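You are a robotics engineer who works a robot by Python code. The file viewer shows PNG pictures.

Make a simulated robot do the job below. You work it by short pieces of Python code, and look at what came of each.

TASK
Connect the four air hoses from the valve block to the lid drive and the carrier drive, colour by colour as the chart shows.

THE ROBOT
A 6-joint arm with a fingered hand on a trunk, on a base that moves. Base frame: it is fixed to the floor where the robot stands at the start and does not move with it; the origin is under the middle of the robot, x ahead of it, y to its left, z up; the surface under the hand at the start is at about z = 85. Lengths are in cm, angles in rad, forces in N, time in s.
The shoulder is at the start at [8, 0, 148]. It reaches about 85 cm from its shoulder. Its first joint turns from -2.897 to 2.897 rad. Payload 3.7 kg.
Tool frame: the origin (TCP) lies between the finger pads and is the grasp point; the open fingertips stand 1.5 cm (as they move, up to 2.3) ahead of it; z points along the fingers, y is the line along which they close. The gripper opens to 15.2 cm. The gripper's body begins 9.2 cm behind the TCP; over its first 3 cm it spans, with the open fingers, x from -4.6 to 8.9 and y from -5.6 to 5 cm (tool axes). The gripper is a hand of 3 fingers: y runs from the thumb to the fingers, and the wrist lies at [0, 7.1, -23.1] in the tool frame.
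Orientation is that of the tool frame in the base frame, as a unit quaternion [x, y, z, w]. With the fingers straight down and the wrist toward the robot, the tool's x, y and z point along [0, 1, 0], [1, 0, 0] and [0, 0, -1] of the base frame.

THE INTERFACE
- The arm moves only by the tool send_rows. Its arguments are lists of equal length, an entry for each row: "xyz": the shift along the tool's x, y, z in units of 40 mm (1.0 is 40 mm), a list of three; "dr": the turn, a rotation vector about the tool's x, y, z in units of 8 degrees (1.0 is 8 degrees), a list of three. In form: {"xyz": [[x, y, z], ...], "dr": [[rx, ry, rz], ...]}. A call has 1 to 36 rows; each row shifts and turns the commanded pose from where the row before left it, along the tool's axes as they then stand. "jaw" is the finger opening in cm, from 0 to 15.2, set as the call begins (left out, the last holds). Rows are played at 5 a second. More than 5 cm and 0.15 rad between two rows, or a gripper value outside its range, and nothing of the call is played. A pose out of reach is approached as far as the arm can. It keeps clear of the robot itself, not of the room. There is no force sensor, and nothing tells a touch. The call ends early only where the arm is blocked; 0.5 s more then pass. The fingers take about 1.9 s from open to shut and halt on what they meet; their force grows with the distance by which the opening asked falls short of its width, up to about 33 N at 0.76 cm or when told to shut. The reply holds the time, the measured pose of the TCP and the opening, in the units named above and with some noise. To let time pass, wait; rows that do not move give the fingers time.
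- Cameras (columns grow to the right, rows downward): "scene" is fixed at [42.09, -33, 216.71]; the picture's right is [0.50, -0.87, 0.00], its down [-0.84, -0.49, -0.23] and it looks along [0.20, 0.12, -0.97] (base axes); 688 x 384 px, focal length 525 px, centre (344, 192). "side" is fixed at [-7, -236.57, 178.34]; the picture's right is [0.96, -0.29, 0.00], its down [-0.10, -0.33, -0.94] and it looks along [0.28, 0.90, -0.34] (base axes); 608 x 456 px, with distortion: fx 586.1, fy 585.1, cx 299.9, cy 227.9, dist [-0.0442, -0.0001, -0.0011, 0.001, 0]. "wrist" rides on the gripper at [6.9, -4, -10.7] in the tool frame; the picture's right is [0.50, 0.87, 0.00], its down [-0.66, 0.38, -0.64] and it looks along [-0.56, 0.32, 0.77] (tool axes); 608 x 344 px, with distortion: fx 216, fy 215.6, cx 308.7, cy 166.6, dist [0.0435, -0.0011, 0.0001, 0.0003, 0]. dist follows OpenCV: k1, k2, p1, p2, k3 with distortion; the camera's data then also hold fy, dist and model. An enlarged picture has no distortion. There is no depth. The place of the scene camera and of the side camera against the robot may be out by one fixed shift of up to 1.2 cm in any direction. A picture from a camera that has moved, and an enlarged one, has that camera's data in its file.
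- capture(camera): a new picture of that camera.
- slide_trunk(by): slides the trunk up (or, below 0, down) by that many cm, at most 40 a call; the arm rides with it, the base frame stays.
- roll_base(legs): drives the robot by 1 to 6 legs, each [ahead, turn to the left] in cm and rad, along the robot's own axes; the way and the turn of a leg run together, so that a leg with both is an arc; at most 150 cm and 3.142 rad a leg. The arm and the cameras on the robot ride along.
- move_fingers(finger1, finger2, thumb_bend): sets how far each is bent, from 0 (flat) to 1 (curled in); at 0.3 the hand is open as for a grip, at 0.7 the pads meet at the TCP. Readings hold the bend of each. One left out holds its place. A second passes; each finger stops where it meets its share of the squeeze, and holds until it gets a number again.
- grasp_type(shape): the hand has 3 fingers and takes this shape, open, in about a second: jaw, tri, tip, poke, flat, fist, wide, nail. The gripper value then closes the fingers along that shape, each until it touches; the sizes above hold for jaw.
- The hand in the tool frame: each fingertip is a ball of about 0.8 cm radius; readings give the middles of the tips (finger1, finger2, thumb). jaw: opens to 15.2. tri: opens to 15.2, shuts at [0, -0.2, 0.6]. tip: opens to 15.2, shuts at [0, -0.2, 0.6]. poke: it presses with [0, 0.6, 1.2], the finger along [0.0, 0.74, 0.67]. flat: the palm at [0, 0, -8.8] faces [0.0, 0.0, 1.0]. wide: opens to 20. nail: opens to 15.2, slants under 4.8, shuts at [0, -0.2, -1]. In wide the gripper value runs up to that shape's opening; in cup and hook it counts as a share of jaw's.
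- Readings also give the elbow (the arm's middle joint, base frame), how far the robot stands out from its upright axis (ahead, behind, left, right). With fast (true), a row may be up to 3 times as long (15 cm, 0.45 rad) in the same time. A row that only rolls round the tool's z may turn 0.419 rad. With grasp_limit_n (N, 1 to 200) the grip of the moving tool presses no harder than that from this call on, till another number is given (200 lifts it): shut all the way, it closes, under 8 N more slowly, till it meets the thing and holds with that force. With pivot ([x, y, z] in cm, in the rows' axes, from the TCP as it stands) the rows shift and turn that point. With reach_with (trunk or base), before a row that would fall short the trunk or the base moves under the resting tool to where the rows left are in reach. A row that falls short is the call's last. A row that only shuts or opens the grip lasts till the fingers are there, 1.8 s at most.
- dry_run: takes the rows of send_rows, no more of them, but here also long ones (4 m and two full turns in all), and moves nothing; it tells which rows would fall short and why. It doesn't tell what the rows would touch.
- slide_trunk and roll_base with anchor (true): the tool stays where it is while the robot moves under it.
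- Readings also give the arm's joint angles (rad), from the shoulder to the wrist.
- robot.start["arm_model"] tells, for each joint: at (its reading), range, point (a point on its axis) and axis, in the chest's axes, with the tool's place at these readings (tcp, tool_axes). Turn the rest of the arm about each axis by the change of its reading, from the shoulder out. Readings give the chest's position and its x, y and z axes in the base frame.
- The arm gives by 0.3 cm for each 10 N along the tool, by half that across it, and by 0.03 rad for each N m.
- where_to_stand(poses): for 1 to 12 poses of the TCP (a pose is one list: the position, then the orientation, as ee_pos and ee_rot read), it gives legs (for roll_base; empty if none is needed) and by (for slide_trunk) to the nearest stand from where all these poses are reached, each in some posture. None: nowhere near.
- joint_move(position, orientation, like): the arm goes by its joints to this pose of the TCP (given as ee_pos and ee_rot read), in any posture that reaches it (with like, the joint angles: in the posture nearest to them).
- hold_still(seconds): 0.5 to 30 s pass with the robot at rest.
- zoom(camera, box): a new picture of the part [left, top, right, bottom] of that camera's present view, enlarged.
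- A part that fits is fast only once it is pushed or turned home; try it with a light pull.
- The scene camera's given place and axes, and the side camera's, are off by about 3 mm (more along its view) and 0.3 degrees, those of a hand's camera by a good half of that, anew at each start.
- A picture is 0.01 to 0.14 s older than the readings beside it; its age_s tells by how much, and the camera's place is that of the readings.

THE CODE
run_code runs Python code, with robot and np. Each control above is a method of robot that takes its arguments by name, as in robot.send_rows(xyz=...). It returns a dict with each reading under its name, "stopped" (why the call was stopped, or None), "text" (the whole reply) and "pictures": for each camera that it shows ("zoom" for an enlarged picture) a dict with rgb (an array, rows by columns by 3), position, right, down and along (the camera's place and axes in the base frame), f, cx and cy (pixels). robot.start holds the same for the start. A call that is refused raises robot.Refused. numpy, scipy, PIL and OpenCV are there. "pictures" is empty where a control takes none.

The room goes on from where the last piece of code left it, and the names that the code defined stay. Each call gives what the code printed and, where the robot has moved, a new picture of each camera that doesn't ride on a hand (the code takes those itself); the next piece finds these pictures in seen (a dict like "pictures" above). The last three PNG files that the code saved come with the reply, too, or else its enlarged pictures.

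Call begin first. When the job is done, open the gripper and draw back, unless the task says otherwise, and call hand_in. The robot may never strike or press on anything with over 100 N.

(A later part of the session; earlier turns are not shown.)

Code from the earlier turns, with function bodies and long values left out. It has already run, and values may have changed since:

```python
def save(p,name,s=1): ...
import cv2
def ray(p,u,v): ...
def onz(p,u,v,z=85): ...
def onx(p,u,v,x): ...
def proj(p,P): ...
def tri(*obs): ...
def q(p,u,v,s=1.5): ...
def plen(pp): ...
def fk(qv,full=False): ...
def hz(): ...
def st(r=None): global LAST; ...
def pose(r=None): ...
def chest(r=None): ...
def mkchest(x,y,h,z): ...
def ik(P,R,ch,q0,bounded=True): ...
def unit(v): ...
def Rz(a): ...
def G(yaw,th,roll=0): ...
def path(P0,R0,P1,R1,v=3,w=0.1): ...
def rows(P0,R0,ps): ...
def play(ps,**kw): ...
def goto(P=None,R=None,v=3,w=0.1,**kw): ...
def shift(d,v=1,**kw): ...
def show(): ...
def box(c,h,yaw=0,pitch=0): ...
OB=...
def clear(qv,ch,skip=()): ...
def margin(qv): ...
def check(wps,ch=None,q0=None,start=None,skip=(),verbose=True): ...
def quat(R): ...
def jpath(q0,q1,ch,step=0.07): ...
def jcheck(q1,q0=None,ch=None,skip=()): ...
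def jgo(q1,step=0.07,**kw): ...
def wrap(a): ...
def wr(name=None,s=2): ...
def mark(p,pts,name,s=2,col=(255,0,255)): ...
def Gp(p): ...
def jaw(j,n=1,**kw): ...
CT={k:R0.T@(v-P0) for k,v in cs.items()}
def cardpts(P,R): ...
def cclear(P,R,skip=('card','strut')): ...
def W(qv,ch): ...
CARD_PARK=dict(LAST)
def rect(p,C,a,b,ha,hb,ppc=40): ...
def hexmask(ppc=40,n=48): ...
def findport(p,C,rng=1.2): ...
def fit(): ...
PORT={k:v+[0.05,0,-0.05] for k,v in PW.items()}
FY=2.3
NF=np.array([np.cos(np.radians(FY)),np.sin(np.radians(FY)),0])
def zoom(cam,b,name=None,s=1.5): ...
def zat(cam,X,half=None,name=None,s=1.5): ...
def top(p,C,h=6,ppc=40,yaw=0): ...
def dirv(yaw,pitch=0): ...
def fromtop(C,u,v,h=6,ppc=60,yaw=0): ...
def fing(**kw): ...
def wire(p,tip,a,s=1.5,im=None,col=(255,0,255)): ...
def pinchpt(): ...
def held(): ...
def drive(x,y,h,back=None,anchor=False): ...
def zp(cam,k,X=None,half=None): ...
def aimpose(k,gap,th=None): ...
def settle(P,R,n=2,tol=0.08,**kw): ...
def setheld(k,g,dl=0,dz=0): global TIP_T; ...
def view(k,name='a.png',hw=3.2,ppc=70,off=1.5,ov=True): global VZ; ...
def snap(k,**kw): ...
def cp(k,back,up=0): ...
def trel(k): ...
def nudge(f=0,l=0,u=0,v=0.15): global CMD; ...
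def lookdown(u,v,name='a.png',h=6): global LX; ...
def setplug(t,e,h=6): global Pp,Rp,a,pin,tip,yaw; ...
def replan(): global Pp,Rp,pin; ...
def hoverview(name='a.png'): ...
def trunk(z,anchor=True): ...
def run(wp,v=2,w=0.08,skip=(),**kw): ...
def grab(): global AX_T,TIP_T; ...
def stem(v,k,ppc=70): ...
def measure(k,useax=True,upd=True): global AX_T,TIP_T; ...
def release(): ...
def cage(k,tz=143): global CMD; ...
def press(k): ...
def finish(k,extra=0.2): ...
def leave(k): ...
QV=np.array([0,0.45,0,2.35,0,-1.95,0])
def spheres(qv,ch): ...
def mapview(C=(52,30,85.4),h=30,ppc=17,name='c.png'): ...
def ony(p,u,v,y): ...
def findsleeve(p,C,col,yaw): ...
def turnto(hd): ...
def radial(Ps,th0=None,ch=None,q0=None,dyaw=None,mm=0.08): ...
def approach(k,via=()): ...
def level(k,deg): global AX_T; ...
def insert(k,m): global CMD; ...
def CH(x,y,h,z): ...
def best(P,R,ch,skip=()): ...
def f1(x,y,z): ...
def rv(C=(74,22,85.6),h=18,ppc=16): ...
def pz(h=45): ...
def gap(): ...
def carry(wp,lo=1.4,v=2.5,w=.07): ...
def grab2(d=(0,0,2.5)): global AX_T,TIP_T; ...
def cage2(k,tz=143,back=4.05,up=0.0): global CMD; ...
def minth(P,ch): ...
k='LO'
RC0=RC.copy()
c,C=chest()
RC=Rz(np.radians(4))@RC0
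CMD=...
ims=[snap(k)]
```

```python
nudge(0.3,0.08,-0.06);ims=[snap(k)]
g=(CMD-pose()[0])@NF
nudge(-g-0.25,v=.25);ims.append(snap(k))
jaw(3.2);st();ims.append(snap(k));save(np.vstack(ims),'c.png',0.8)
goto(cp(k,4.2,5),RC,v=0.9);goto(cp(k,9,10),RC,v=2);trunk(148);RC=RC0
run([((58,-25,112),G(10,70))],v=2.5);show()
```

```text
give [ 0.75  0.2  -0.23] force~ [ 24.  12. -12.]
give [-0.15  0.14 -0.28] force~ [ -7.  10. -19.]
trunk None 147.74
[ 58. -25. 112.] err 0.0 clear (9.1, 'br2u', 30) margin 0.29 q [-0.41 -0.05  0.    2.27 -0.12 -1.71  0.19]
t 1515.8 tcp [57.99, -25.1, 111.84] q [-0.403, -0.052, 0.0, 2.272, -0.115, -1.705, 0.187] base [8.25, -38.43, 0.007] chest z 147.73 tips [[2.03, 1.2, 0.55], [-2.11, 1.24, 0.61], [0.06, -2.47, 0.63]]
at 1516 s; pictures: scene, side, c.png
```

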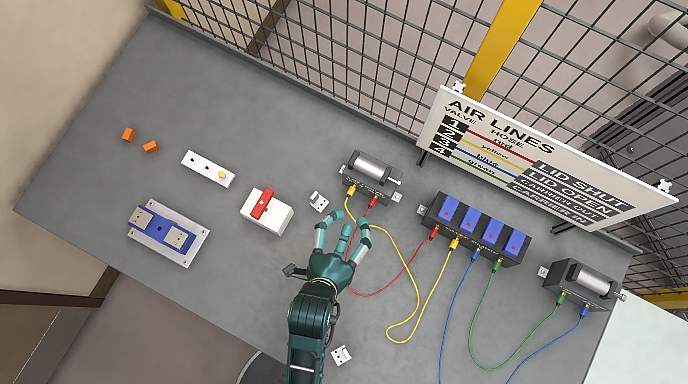

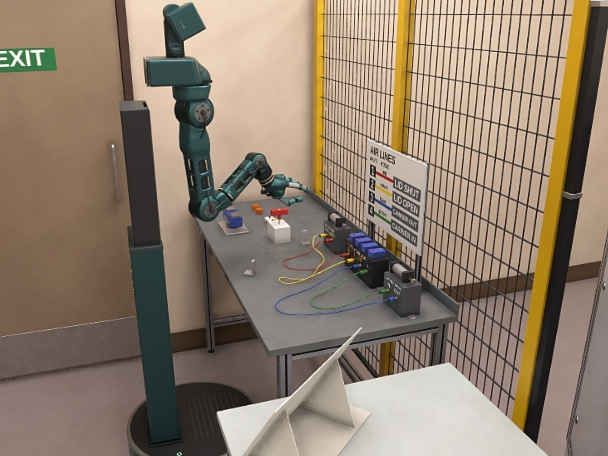

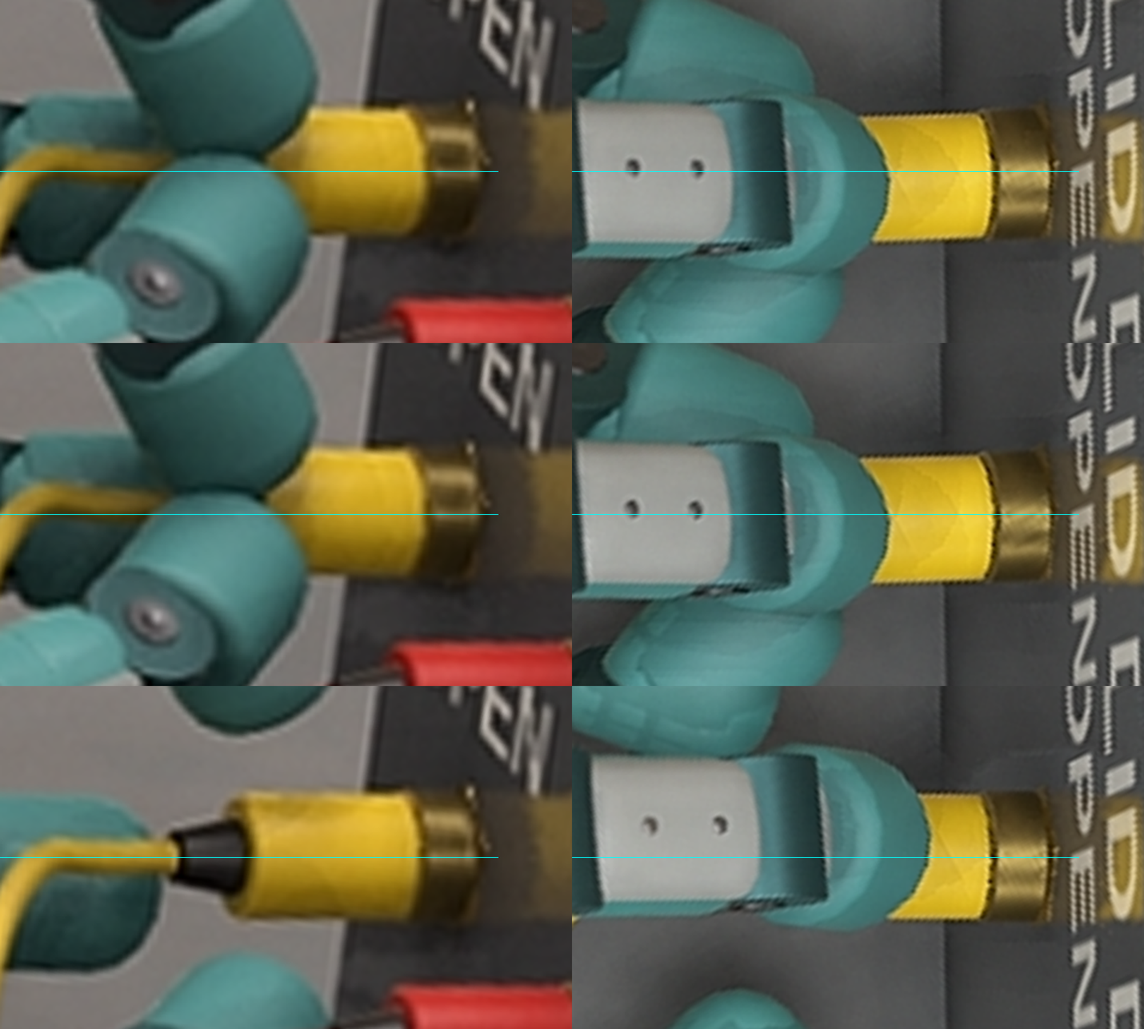

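```python
jgo(QV) if jcheck(QV)>5 else None
q1=np.array(QV,float);q1[0]=-1.1
if jcheck(q1)>5: jgo(q1)
s0=robot.start['pictures'];p=robot.capture(camera='scene')['pictures']['scene'];p2=robot.capture(camera='side')['pictures']['side']
save(np.vstack([s0['scene']['rgb'],p['rgb']]),'a.png',1.6)
save(np.hstack([s0['side']['rgb'][120:456,170:500],p2['rgb'][120:456,170:500]]),'b.png',2.2)
print(CT); print(CARD_PARK['text'])
```

```text
jcheck clear (13.9, 'chart', 23) min tcp z 112.0 end [ 69.31 -38.01 134.42] [ 1.    0.   -0.02]
jcheck clear (13.7, 'chart', 24) min tcp z 134.4 end [ 40.24   9.12 134.43] [ 0.45  0.89 -0.02]
{'TL': array([-20.28,  -1.09,  -4.37]), 'TR': array([20.9 , -0.43, -3.23]), 'BL': array([-21.21,  -2.33,  25.12]), 'BR': array([19.9 , -2.08, 26.95]), 'KR': array([ 20.79, -18.05,  16.74]), 'KL': array([-20.33, -18.31,  14.9 ])}
t: 140.7
ee_pos: [32.26, -120.17, 95.0]
ee_rot: [-0.367, 0.895, 0.236, -0.098]
opening: 0.82
shape: jaw
bend: [0.72, 0.71, 0.68]
fingertips: [[0.78, 0.48, 0.12], [-0.5, 0.27, 0.55], [-0.08, -0.85, 0.54]]
joint angles: [-0.368, 1.086, 0.0, 0.675, -0.051, -1.587, -2.871]
elbow: [13.17, -111.1, 116.91]
joints allow a turn about the tool's z of: [0.349, 0.0]
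trunk travel left (down, up): [-66.0, 18.0]
robot x, y, heading: [-19.66, -88.99, -0.879]
stands out: [69.5, 26.8, 30.4, 30.4]
chest position: [-19.72, -88.92, 130.09]
chest axes: [[0.6341, -0.7732, 0.0001], [0.7732, 0.6341, -0.0001], [0.0, 0.0001, 1.0]]
at 1522 s; pictures: scene, side, a.png, b.png
```

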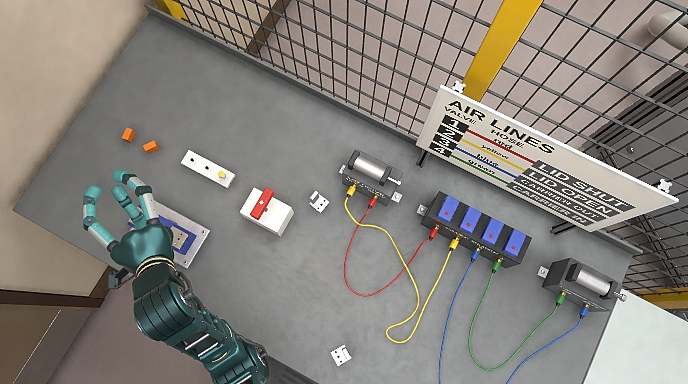

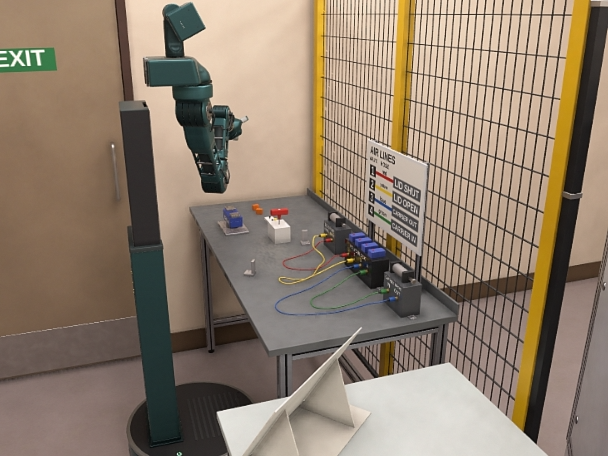

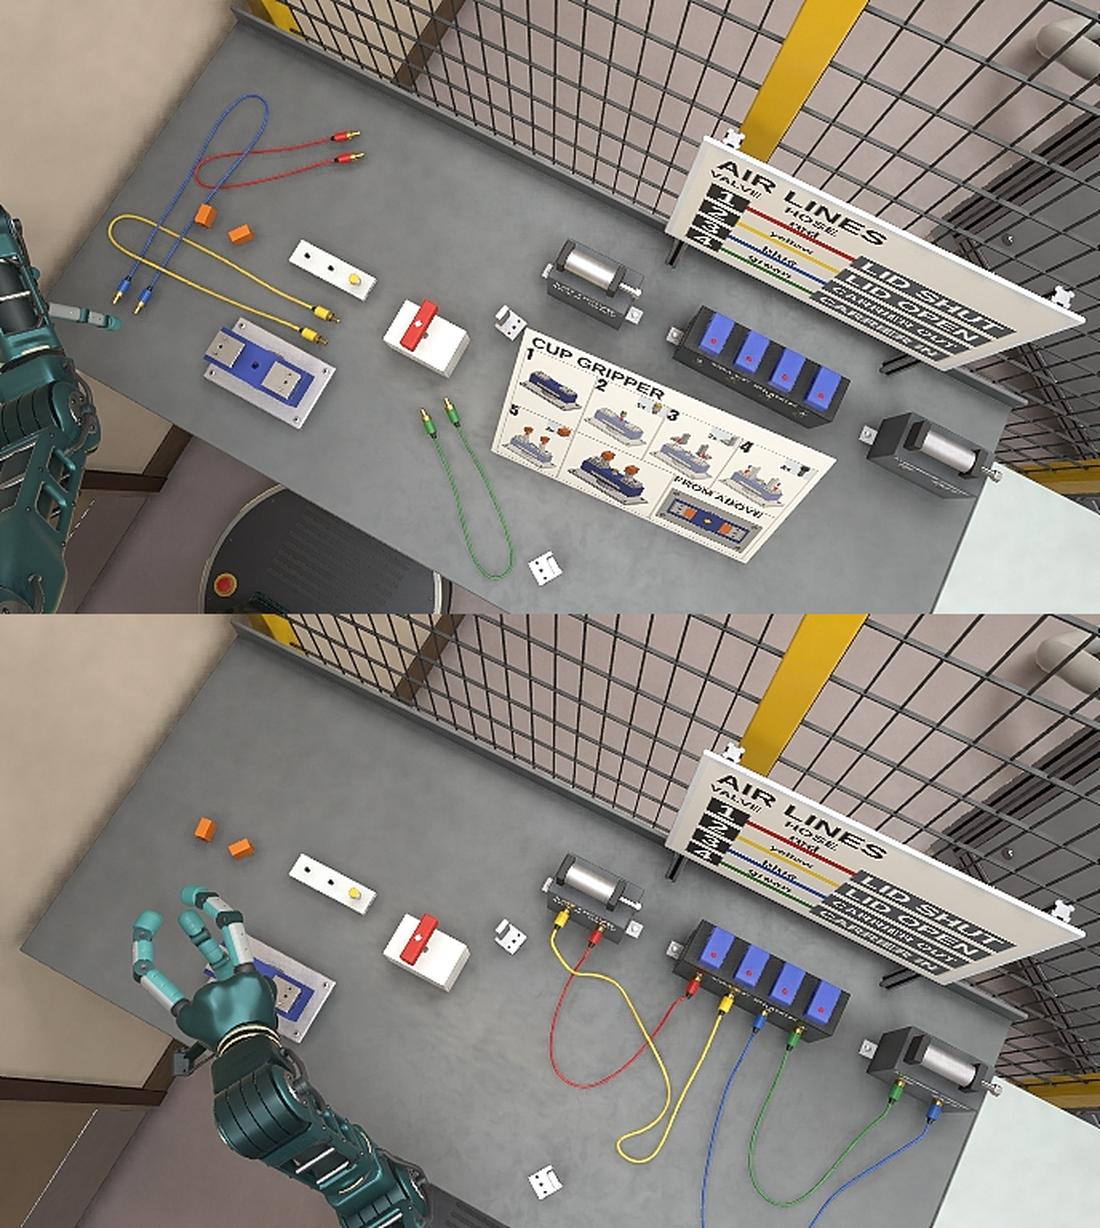

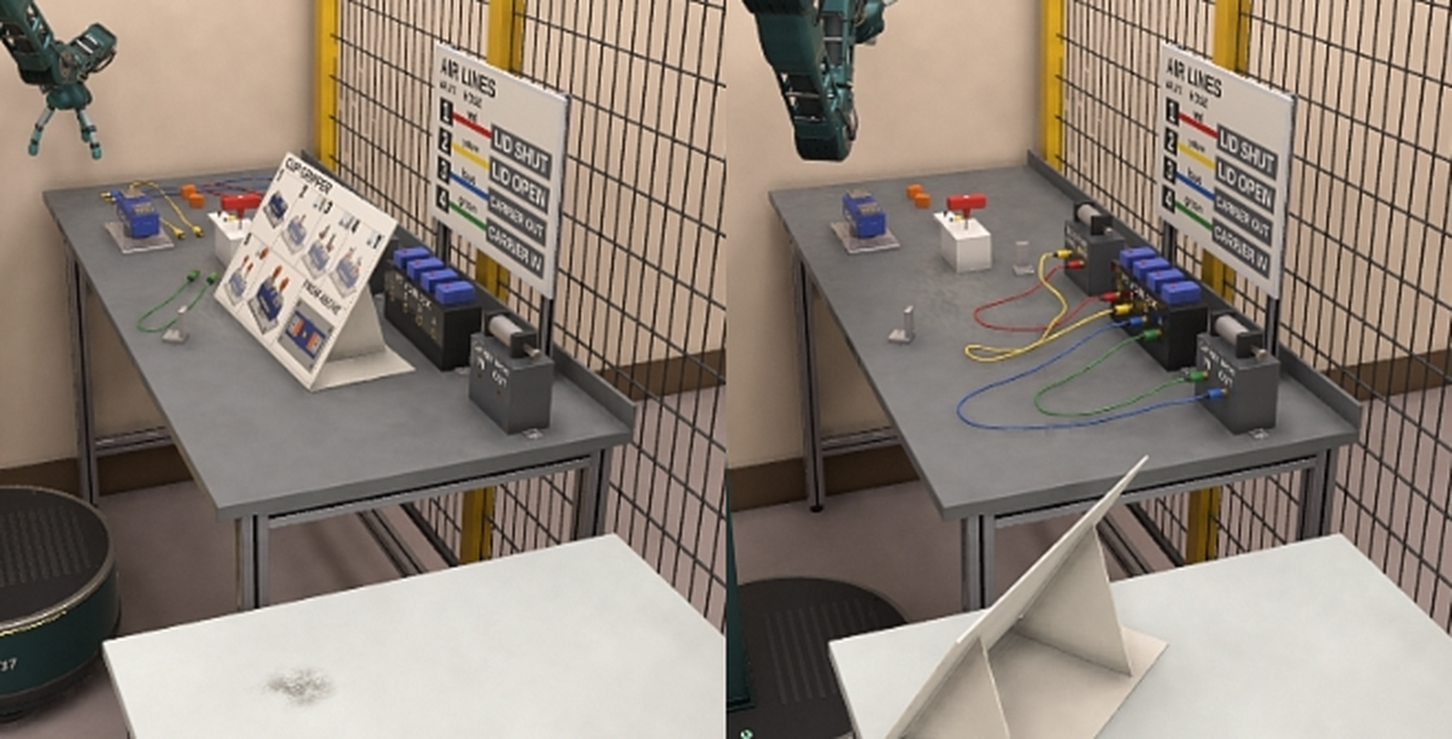

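```python
FOOT=np.array([[44.7,-20.8],[49.9,-62.3],[68.4,-60.6],[63.7,-19.1]])
def fullmap(name='c.png',C=(52,-50,85.3),h=38,ppc=13,feet=((0,0),(-8,0))):
    C=np.array(C,float);p=zoom('scene',[270,150,688,384]);im=top(p,C,h,ppc)
    px=lambda x,y:(int((C[1]-y+h)*ppc),int((C[0]-x+h)*ppc))
    for gx in range(20,100,10):
        for gy in range(-100,60,10):
            u,v=px(gx,gy);cv2.drawMarker(im,(u,v),(255,255,255),0,8);cv2.putText(im,f'{gx},{gy}',(u+3,v-3),0,.35,(255,255,255))
    for d,col in zip(feet,[(0,255,255),(255,0,255)]): cv2.polylines(im,[np.array([px(*(f+d)) for f in FOOT])],True,col,1)
    save(im[int(8*ppc):int(68*ppc)],name,1.2)
fullmap()
zat('side',np.array([60,-50,90]),75,'a.png',2)
```

```text
at 1522 s; pictures: c.png, a.png
```

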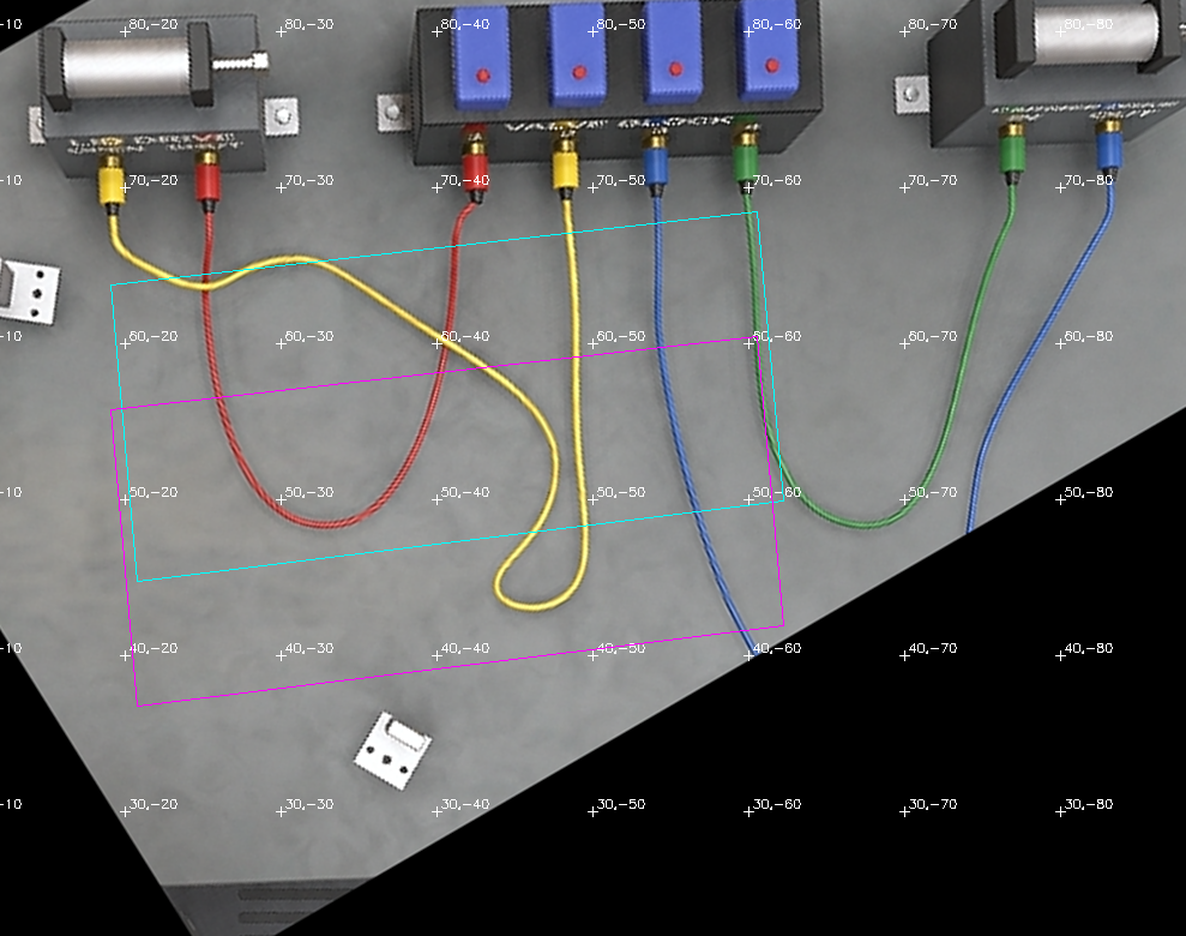

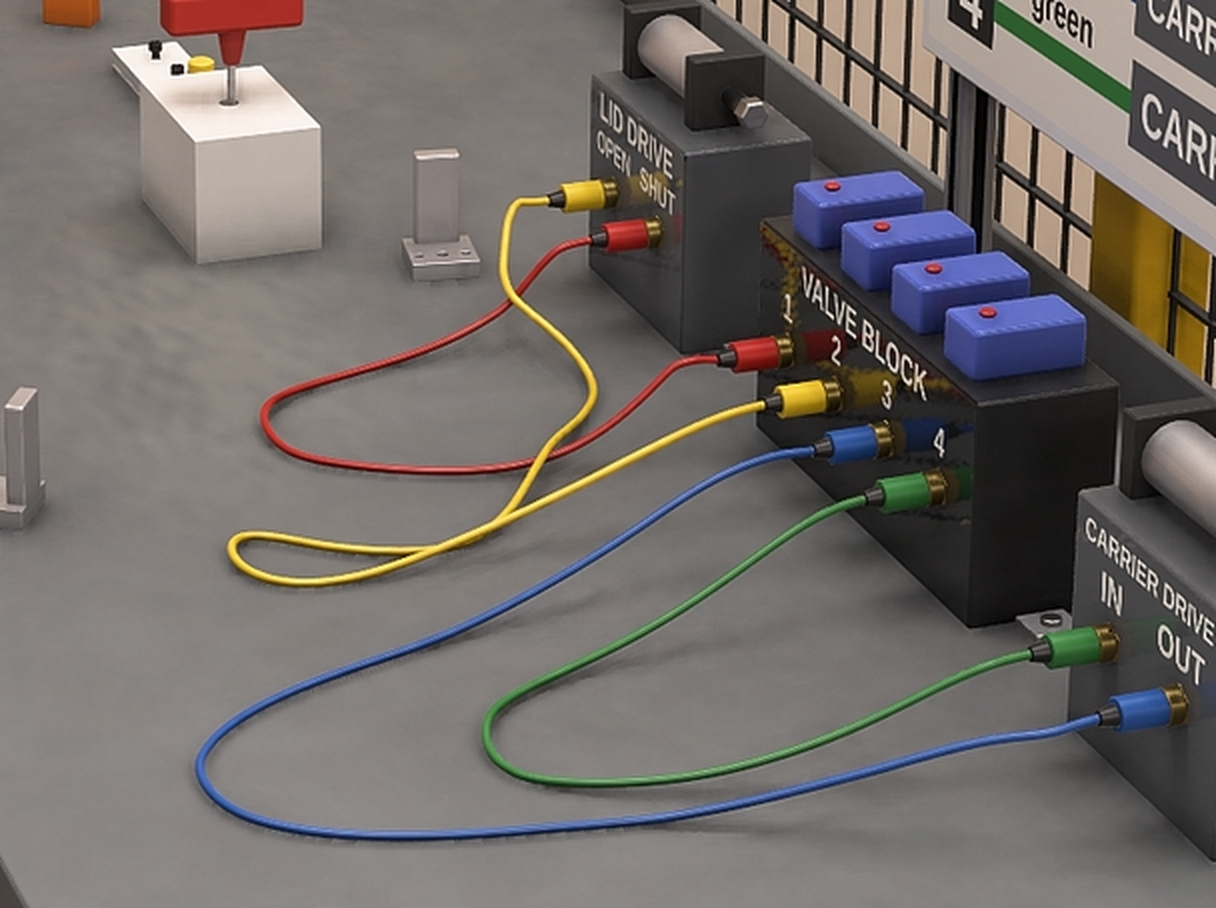

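```python
fing(thumb_bend=1.0);fing(finger1=0.7,finger2=0.7)
for kk,P in PORT.items(): OB['plug'+kk]=(P-1.9*NF,Rz(np.radians(FY)),np.array([1.9,.8,.8]))
FT=np.array([0,0.42,0.58])
def ft(x,y,z,yw): R=G(yw,38);return (np.array([x,y,z])-R@FT,R)
if jcheck(QV)>5: jgo(QV)
ok=run([((56,-42,112),G(-8,70)),((54,-45,99),G(-20,42)),ft(47,-46.5,92,-35),ft(45.3,-46.7,88,-35)],v=3,skip=('table',))
Cc=np.array([46,-46,85.3]);pw=wr();z=zat('scene',Cc);save(np.hstack([top(pw,Cc,8,35),top(z,Cc,8,35)]),'a.png');print(pinchpt())
check([ft(45.3,-46.7,86,-35),ft(51,-56,86,-45),ft(58,-65,86,-50)],skip=('table',))
```

```text
bend [0.62, 0.62, 1.0] [[2.03, 1.2, 0.55], [-2.11, 1.24, 0.61], [0.02, 2.8, -4.31]]
bend [0.7, 0.7, 1.0] [[0.86, 0.51, 0.6], [-0.77, 0.39, 0.62], [-0.04, 2.9, -3.87]]
jcheck clear (13.7, 'chart', 23) min tcp z 134.3 end [ 69.38 -37.96 134.46] [ 1.    0.   -0.02]
[ 56. -42. 112.] err 0.0 clear (15.3, 'chart', 23) margin 0.06 q [ 0.06 -0.17  0.    2.39 -0.04 -1.69  0.06]
[ 54. -45.  99.] err 0.0 clear (14.2, 'plugV1', 23) margin 0.06 q [ 0.12 -0.02  0.    2.   -0.01 -1.95  0.22]
[ 46.44 -46.11  92.2 ] err 0.0 clear (5.6, 'br1', 31) margin 0.1 q [ 0.14 -0.2   0.    1.94  0.02 -1.78  0.48]
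[ 44.74 -46.31  88.2 ] err 0.0 clear (2.6, 'br1', 21) margin 0.31 q [ 0.15 -0.24  0.    1.83  0.02 -1.62  0.46]
off by [-0.15 -0.26  0.19] 0.3
off by [-0.12  0.31 -0.31] 0.3
[ 45.43 -46.88  88.17]
[ 44.74 -46.31  86.2 ] err 0.0 clear (0.9, 'br1', 21) margin 0.46 q [ 0.15 -0.23  0.    1.74  0.02 -1.54  0.46]
[ 50.51 -55.51  86.2 ] err 0.0 clear (2.8, 'br1', 21) margin 0.45 q [ 0.39  0.02  0.    1.49  0.01 -1.54  0.4 ]
[ 57.56 -64.47  86.2 ] err 0.0 clear (7.3, 'plugV4', 26) margin 0.48 q [ 0.51  0.37  0.    1.    0.01 -1.41  0.36]
at 1536 s; pictures: scene, side, a.png
```

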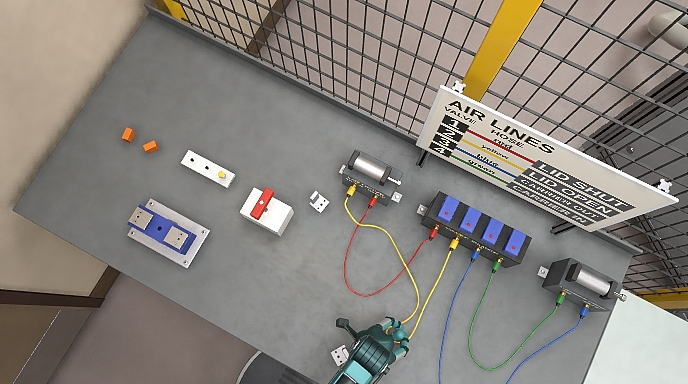

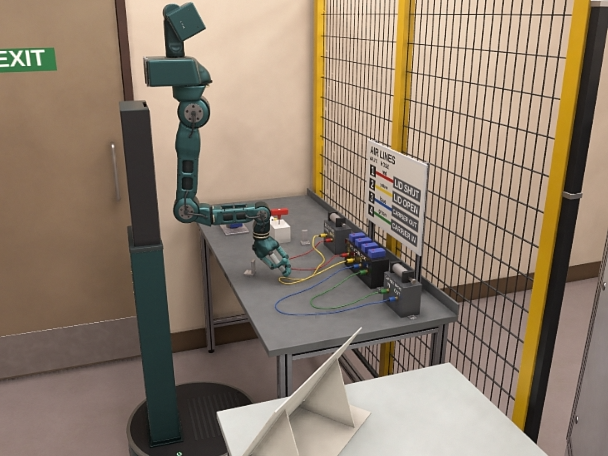

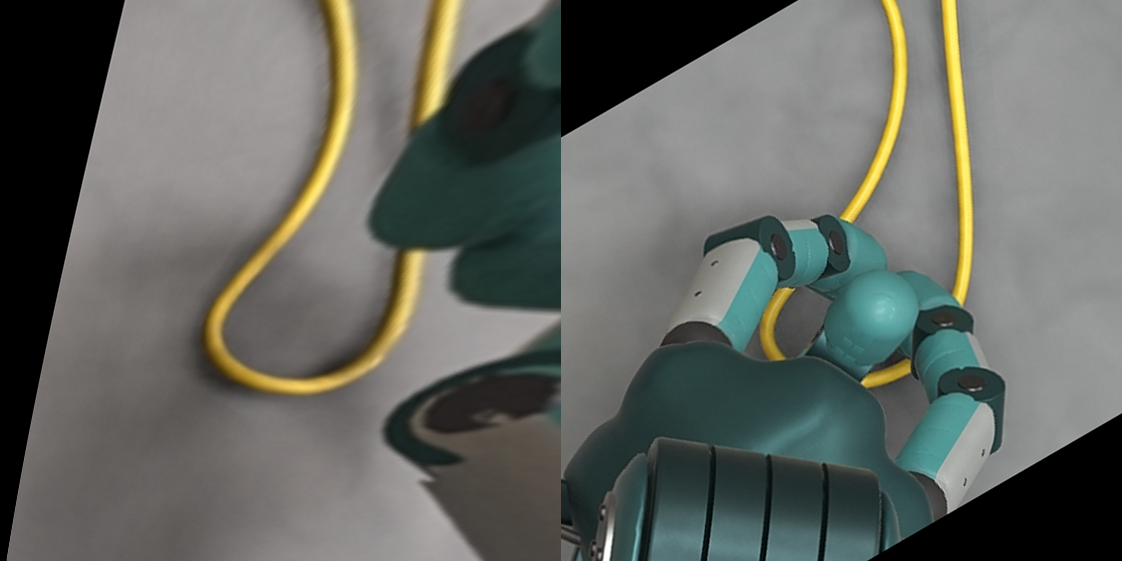

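```python
if run([ft(45.7,-47,86.02,-35),ft(51,-56,86.0,-45)],v=0.9,skip=('table',)):
    print(pinchpt(),LAST['fingertips'][:2]);zat('side',np.array([58,-50,90]),75,'b.png',1.5)
    run([ft(57.5,-65,86.0,-50)],v=0.9,skip=('table',));print(pinchpt(),LAST['fingertips'][:2])
fullmap();zat('side',np.array([58,-50,90]),75,'a.png',1.5)
```

```text
[ 45.14 -46.61  86.22] err 0.0 clear (1.2, 'br1', 21) margin 0.46 q [ 0.16 -0.22  0.    1.73  0.01 -1.55  0.45]
[ 50.51 -55.51  86.2 ] err 0.0 clear (3.1, 'br1', 21) margin 0.45 q [ 0.39  0.02  0.    1.49  0.01 -1.54  0.4 ]
off by [0.03 0.27 0.15] 0.6
[ 51.2  -55.88  85.88] [[1.01, 0.57, 0.59], [-0.72, 0.37, 0.67]]
[ 57.06 -64.47  86.2 ] err 0.0 clear (7.6, 'plugV4', 26) margin 0.48 q [ 0.51  0.36  0.    1.02  0.01 -1.42  0.36]
[ 57.29 -64.96  86.1 ] [[0.51, 0.3, 0.41], [-0.79, 0.37, 0.57]]
at 1545 s; pictures: scene, side, b.png, c.png, a.png
```

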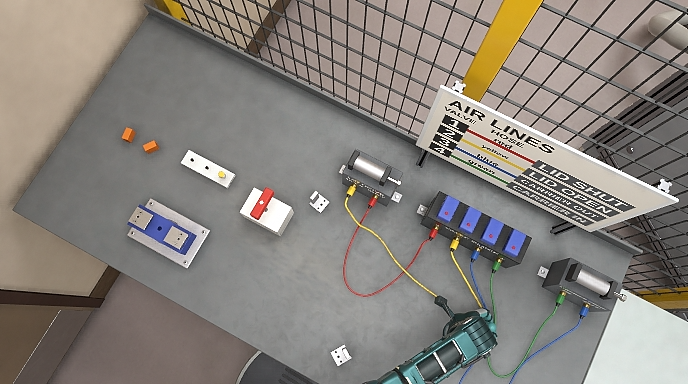

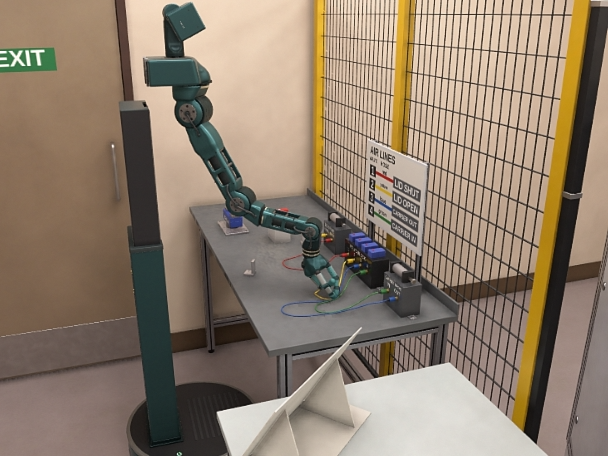

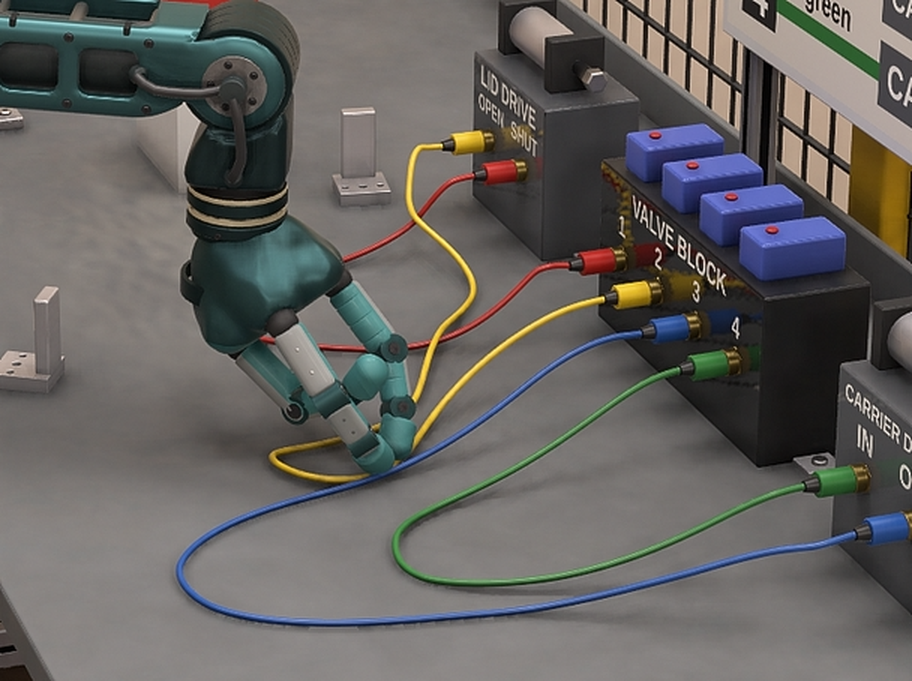

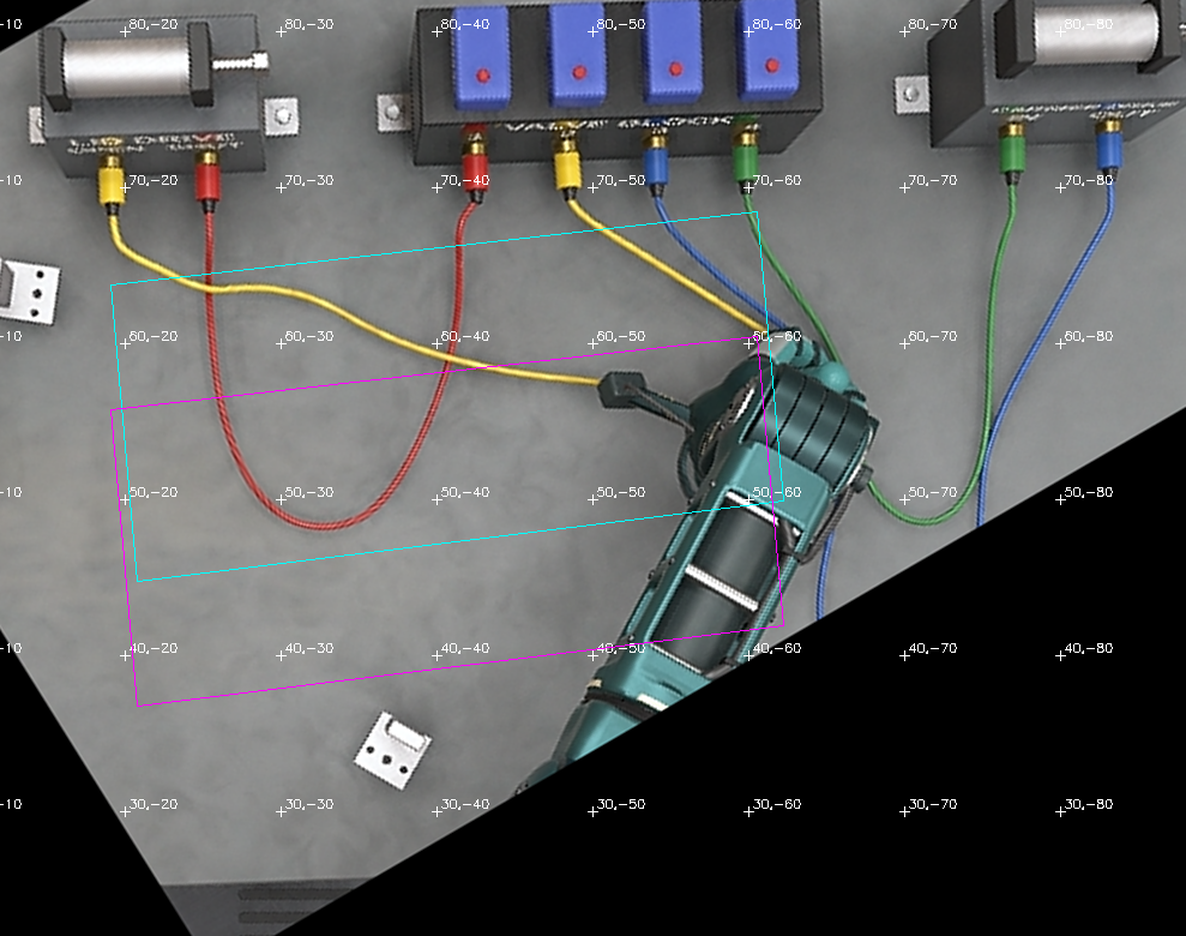

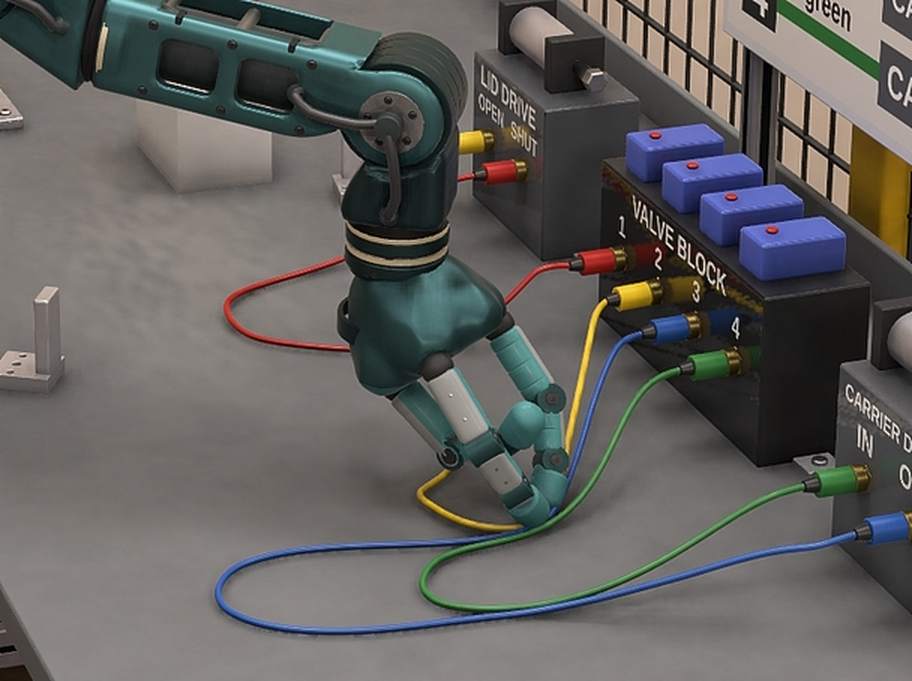

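```python
run([ft(61,-64.5,86.05,-45),ft(60.5,-64,89,-45),ft(58,-62,100,-40)],v=1.0,skip=('table',))
run([((45,-15,118),G(35,90))],v=4,w=.13)
fullmap();save(np.vstack([snap('V2'),snap('V3')]),'a.png',0.8)
```

```text
[ 60.51 -64.01  86.25] err 0.0 clear (4.8, 'plugV4', 26) margin 0.62 q [ 0.48  0.48  0.    0.83  0.01 -1.34  0.3 ]
[ 60.01 -63.51  89.2 ] err 0.0 clear (5.0, 'plugV4', 26) margin 0.5 q [ 0.48  0.41  0.    1.07  0.01 -1.51  0.31]
[ 57.47 -61.56 100.2 ] err 0.0 clear (7.4, 'plugV4', 26) margin 0.02 q [ 0.48  0.3   0.    1.65  0.01 -1.99  0.22]
off by [ 0.23 -0.15 -0.6 ] 0.5
[ 45. -15. 118.] err 0.08 clear (13.7, 'plugV4', 23) margin 0.0 q [-0.79 -0.41  0.    2.51 -0.15 -1.23  0.17]
off by [  4.75 -17.76  -6.75] 34.1
at 1554 s; pictures: scene, side, c.png, a.png
```

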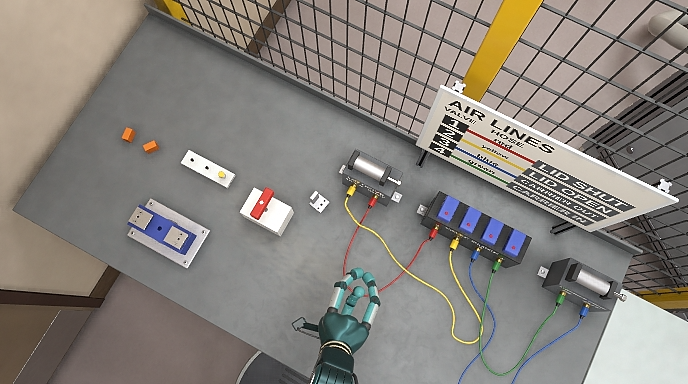

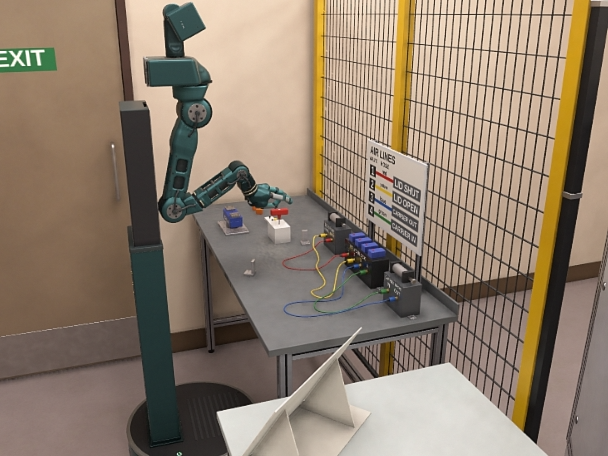

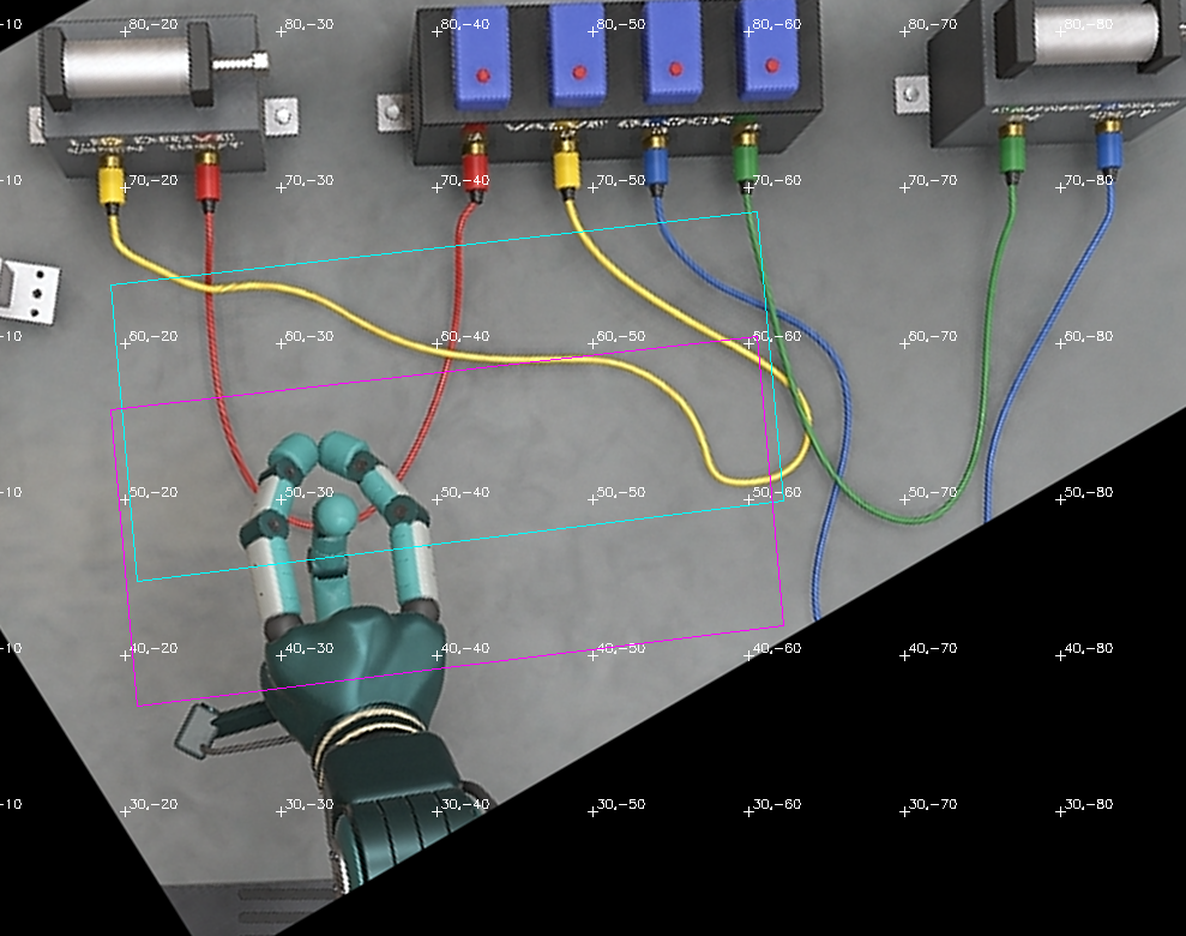

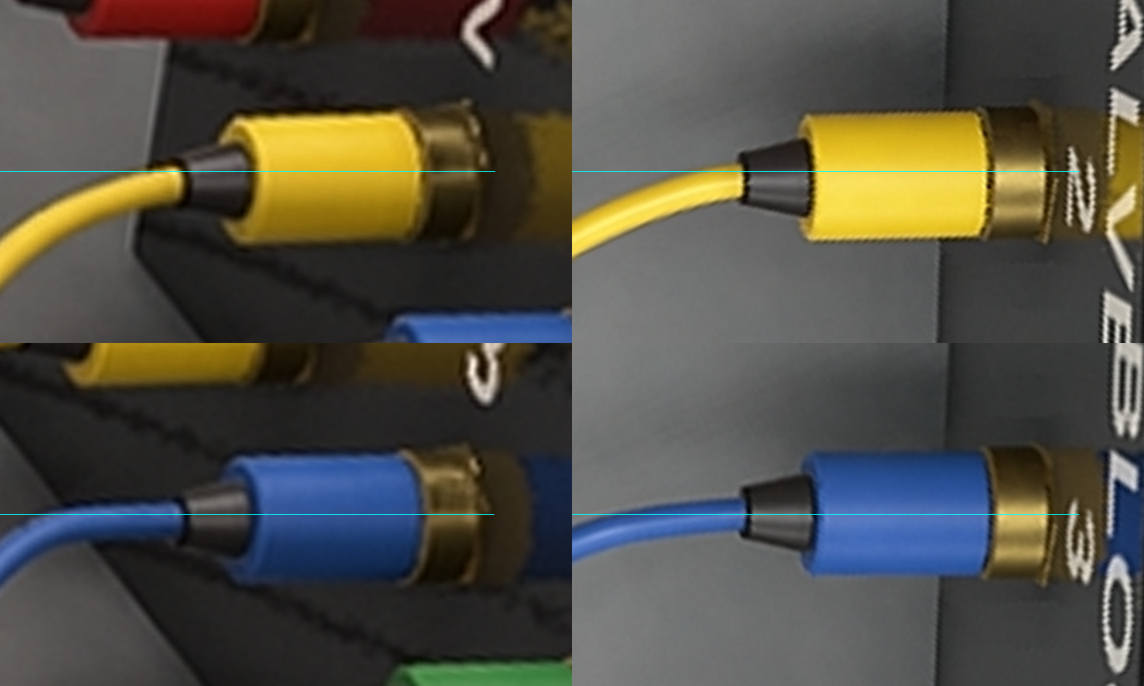

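```python
show()
ok=run([((55,-32,104),G(0,56)),((53,-31,97),G(-10,40)),ft(46,-30,92,-25),ft(45,-30,86.02,-25)],v=2,skip=('table',))
if ok:
    run([ft(55,-32,86.0,-12),ft(62,-33.3,86.0,0),ft(67.5,-33.7,86.0,2)],v=1.0,skip=('table',));print(pinchpt())
    run([ft(66.5,-33.7,89,2),ft(64,-40,100,0)],v=1.3,skip=('table',))
    run([((58,-62,112),G(-25,66))],v=3.5,w=.1)
fullmap();zat('side',np.array([58,-45,90]),75,'a.png',1.5)
```

```text
t 1553.6 tcp [49.74, -32.77, 111.22] q [-0.065, -0.387, 0.0, 2.508, 0.152, -1.59, 0.035] base [8.25, -38.43, 0.007] chest z 147.66 tips [[0.79, 0.48, 0.71], [-0.67, 0.35, 0.56], [0.03, 2.88, -4.09]]
[ 55. -32. 104.] err 0.0 clear (15.7, 'lid', 23) margin 0.15 q [-0.26 -0.11  0.    2.18 -0.07 -1.8   0.23]
[ 53. -31.  97.] err 0.0 clear (12.9, 'br1', 31) margin 0.09 q [-0.31 -0.01  0.    1.93 -0.   -1.92  0.49]
[ 45.38 -29.71  92.2 ] err 0.0 clear (7.6, 'br1', 30) margin 0.12 q [-0.52 -0.16  0.    1.91  0.03 -1.77  0.96]
[ 44.38 -29.71  86.22] err 0.0 clear (4.1, 'br1', 21) margin 0.31 q [-0.54 -0.17  0.    1.69  0.03 -1.54  0.98]
[ 54.33 -31.86  86.2 ] err 0.0 clear (4.0, 'br1', 21) margin 0.45 q [-0.26  0.03  0.    1.48  0.02 -1.54  0.47]
[ 61.31 -33.3   86.2 ] err 0.0 clear (5.7, 'plugLS', 26) margin 0.47 q [-0.13  0.23  0.    1.23  0.   -1.49  0.13]
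[ 66.81 -33.72  86.2 ] err 0.0 clear (2.3, 'plugLS', 26) margin 0.57 q [-0.09  0.43  0.    0.91  0.   -1.37  0.06]
[ 67.7  -33.8   85.99]
[ 65.81 -33.72  89.2 ] err 0.0 clear (2.6, 'plugLS', 26) margin 0.47 q [-0.1   0.36  0.    1.14  0.   -1.54  0.06]
[ 63.31 -40.   100.2 ] err 0.0 clear (4.8, 'plugV1', 28) margin 0.01 q [ 0.05  0.29  0.    1.67 -0.   -2.   -0.05]
off by [-0.17  0.06 -0.49] 0.6
[ 58. -62. 112.] err 0.0 clear (7.9, 'valve', 23) margin 0.01 q [ 0.58  0.11  0.    2.14  0.06 -1.8  -0.11]
at 1574 s; pictures: scene, side, c.png, a.png
```

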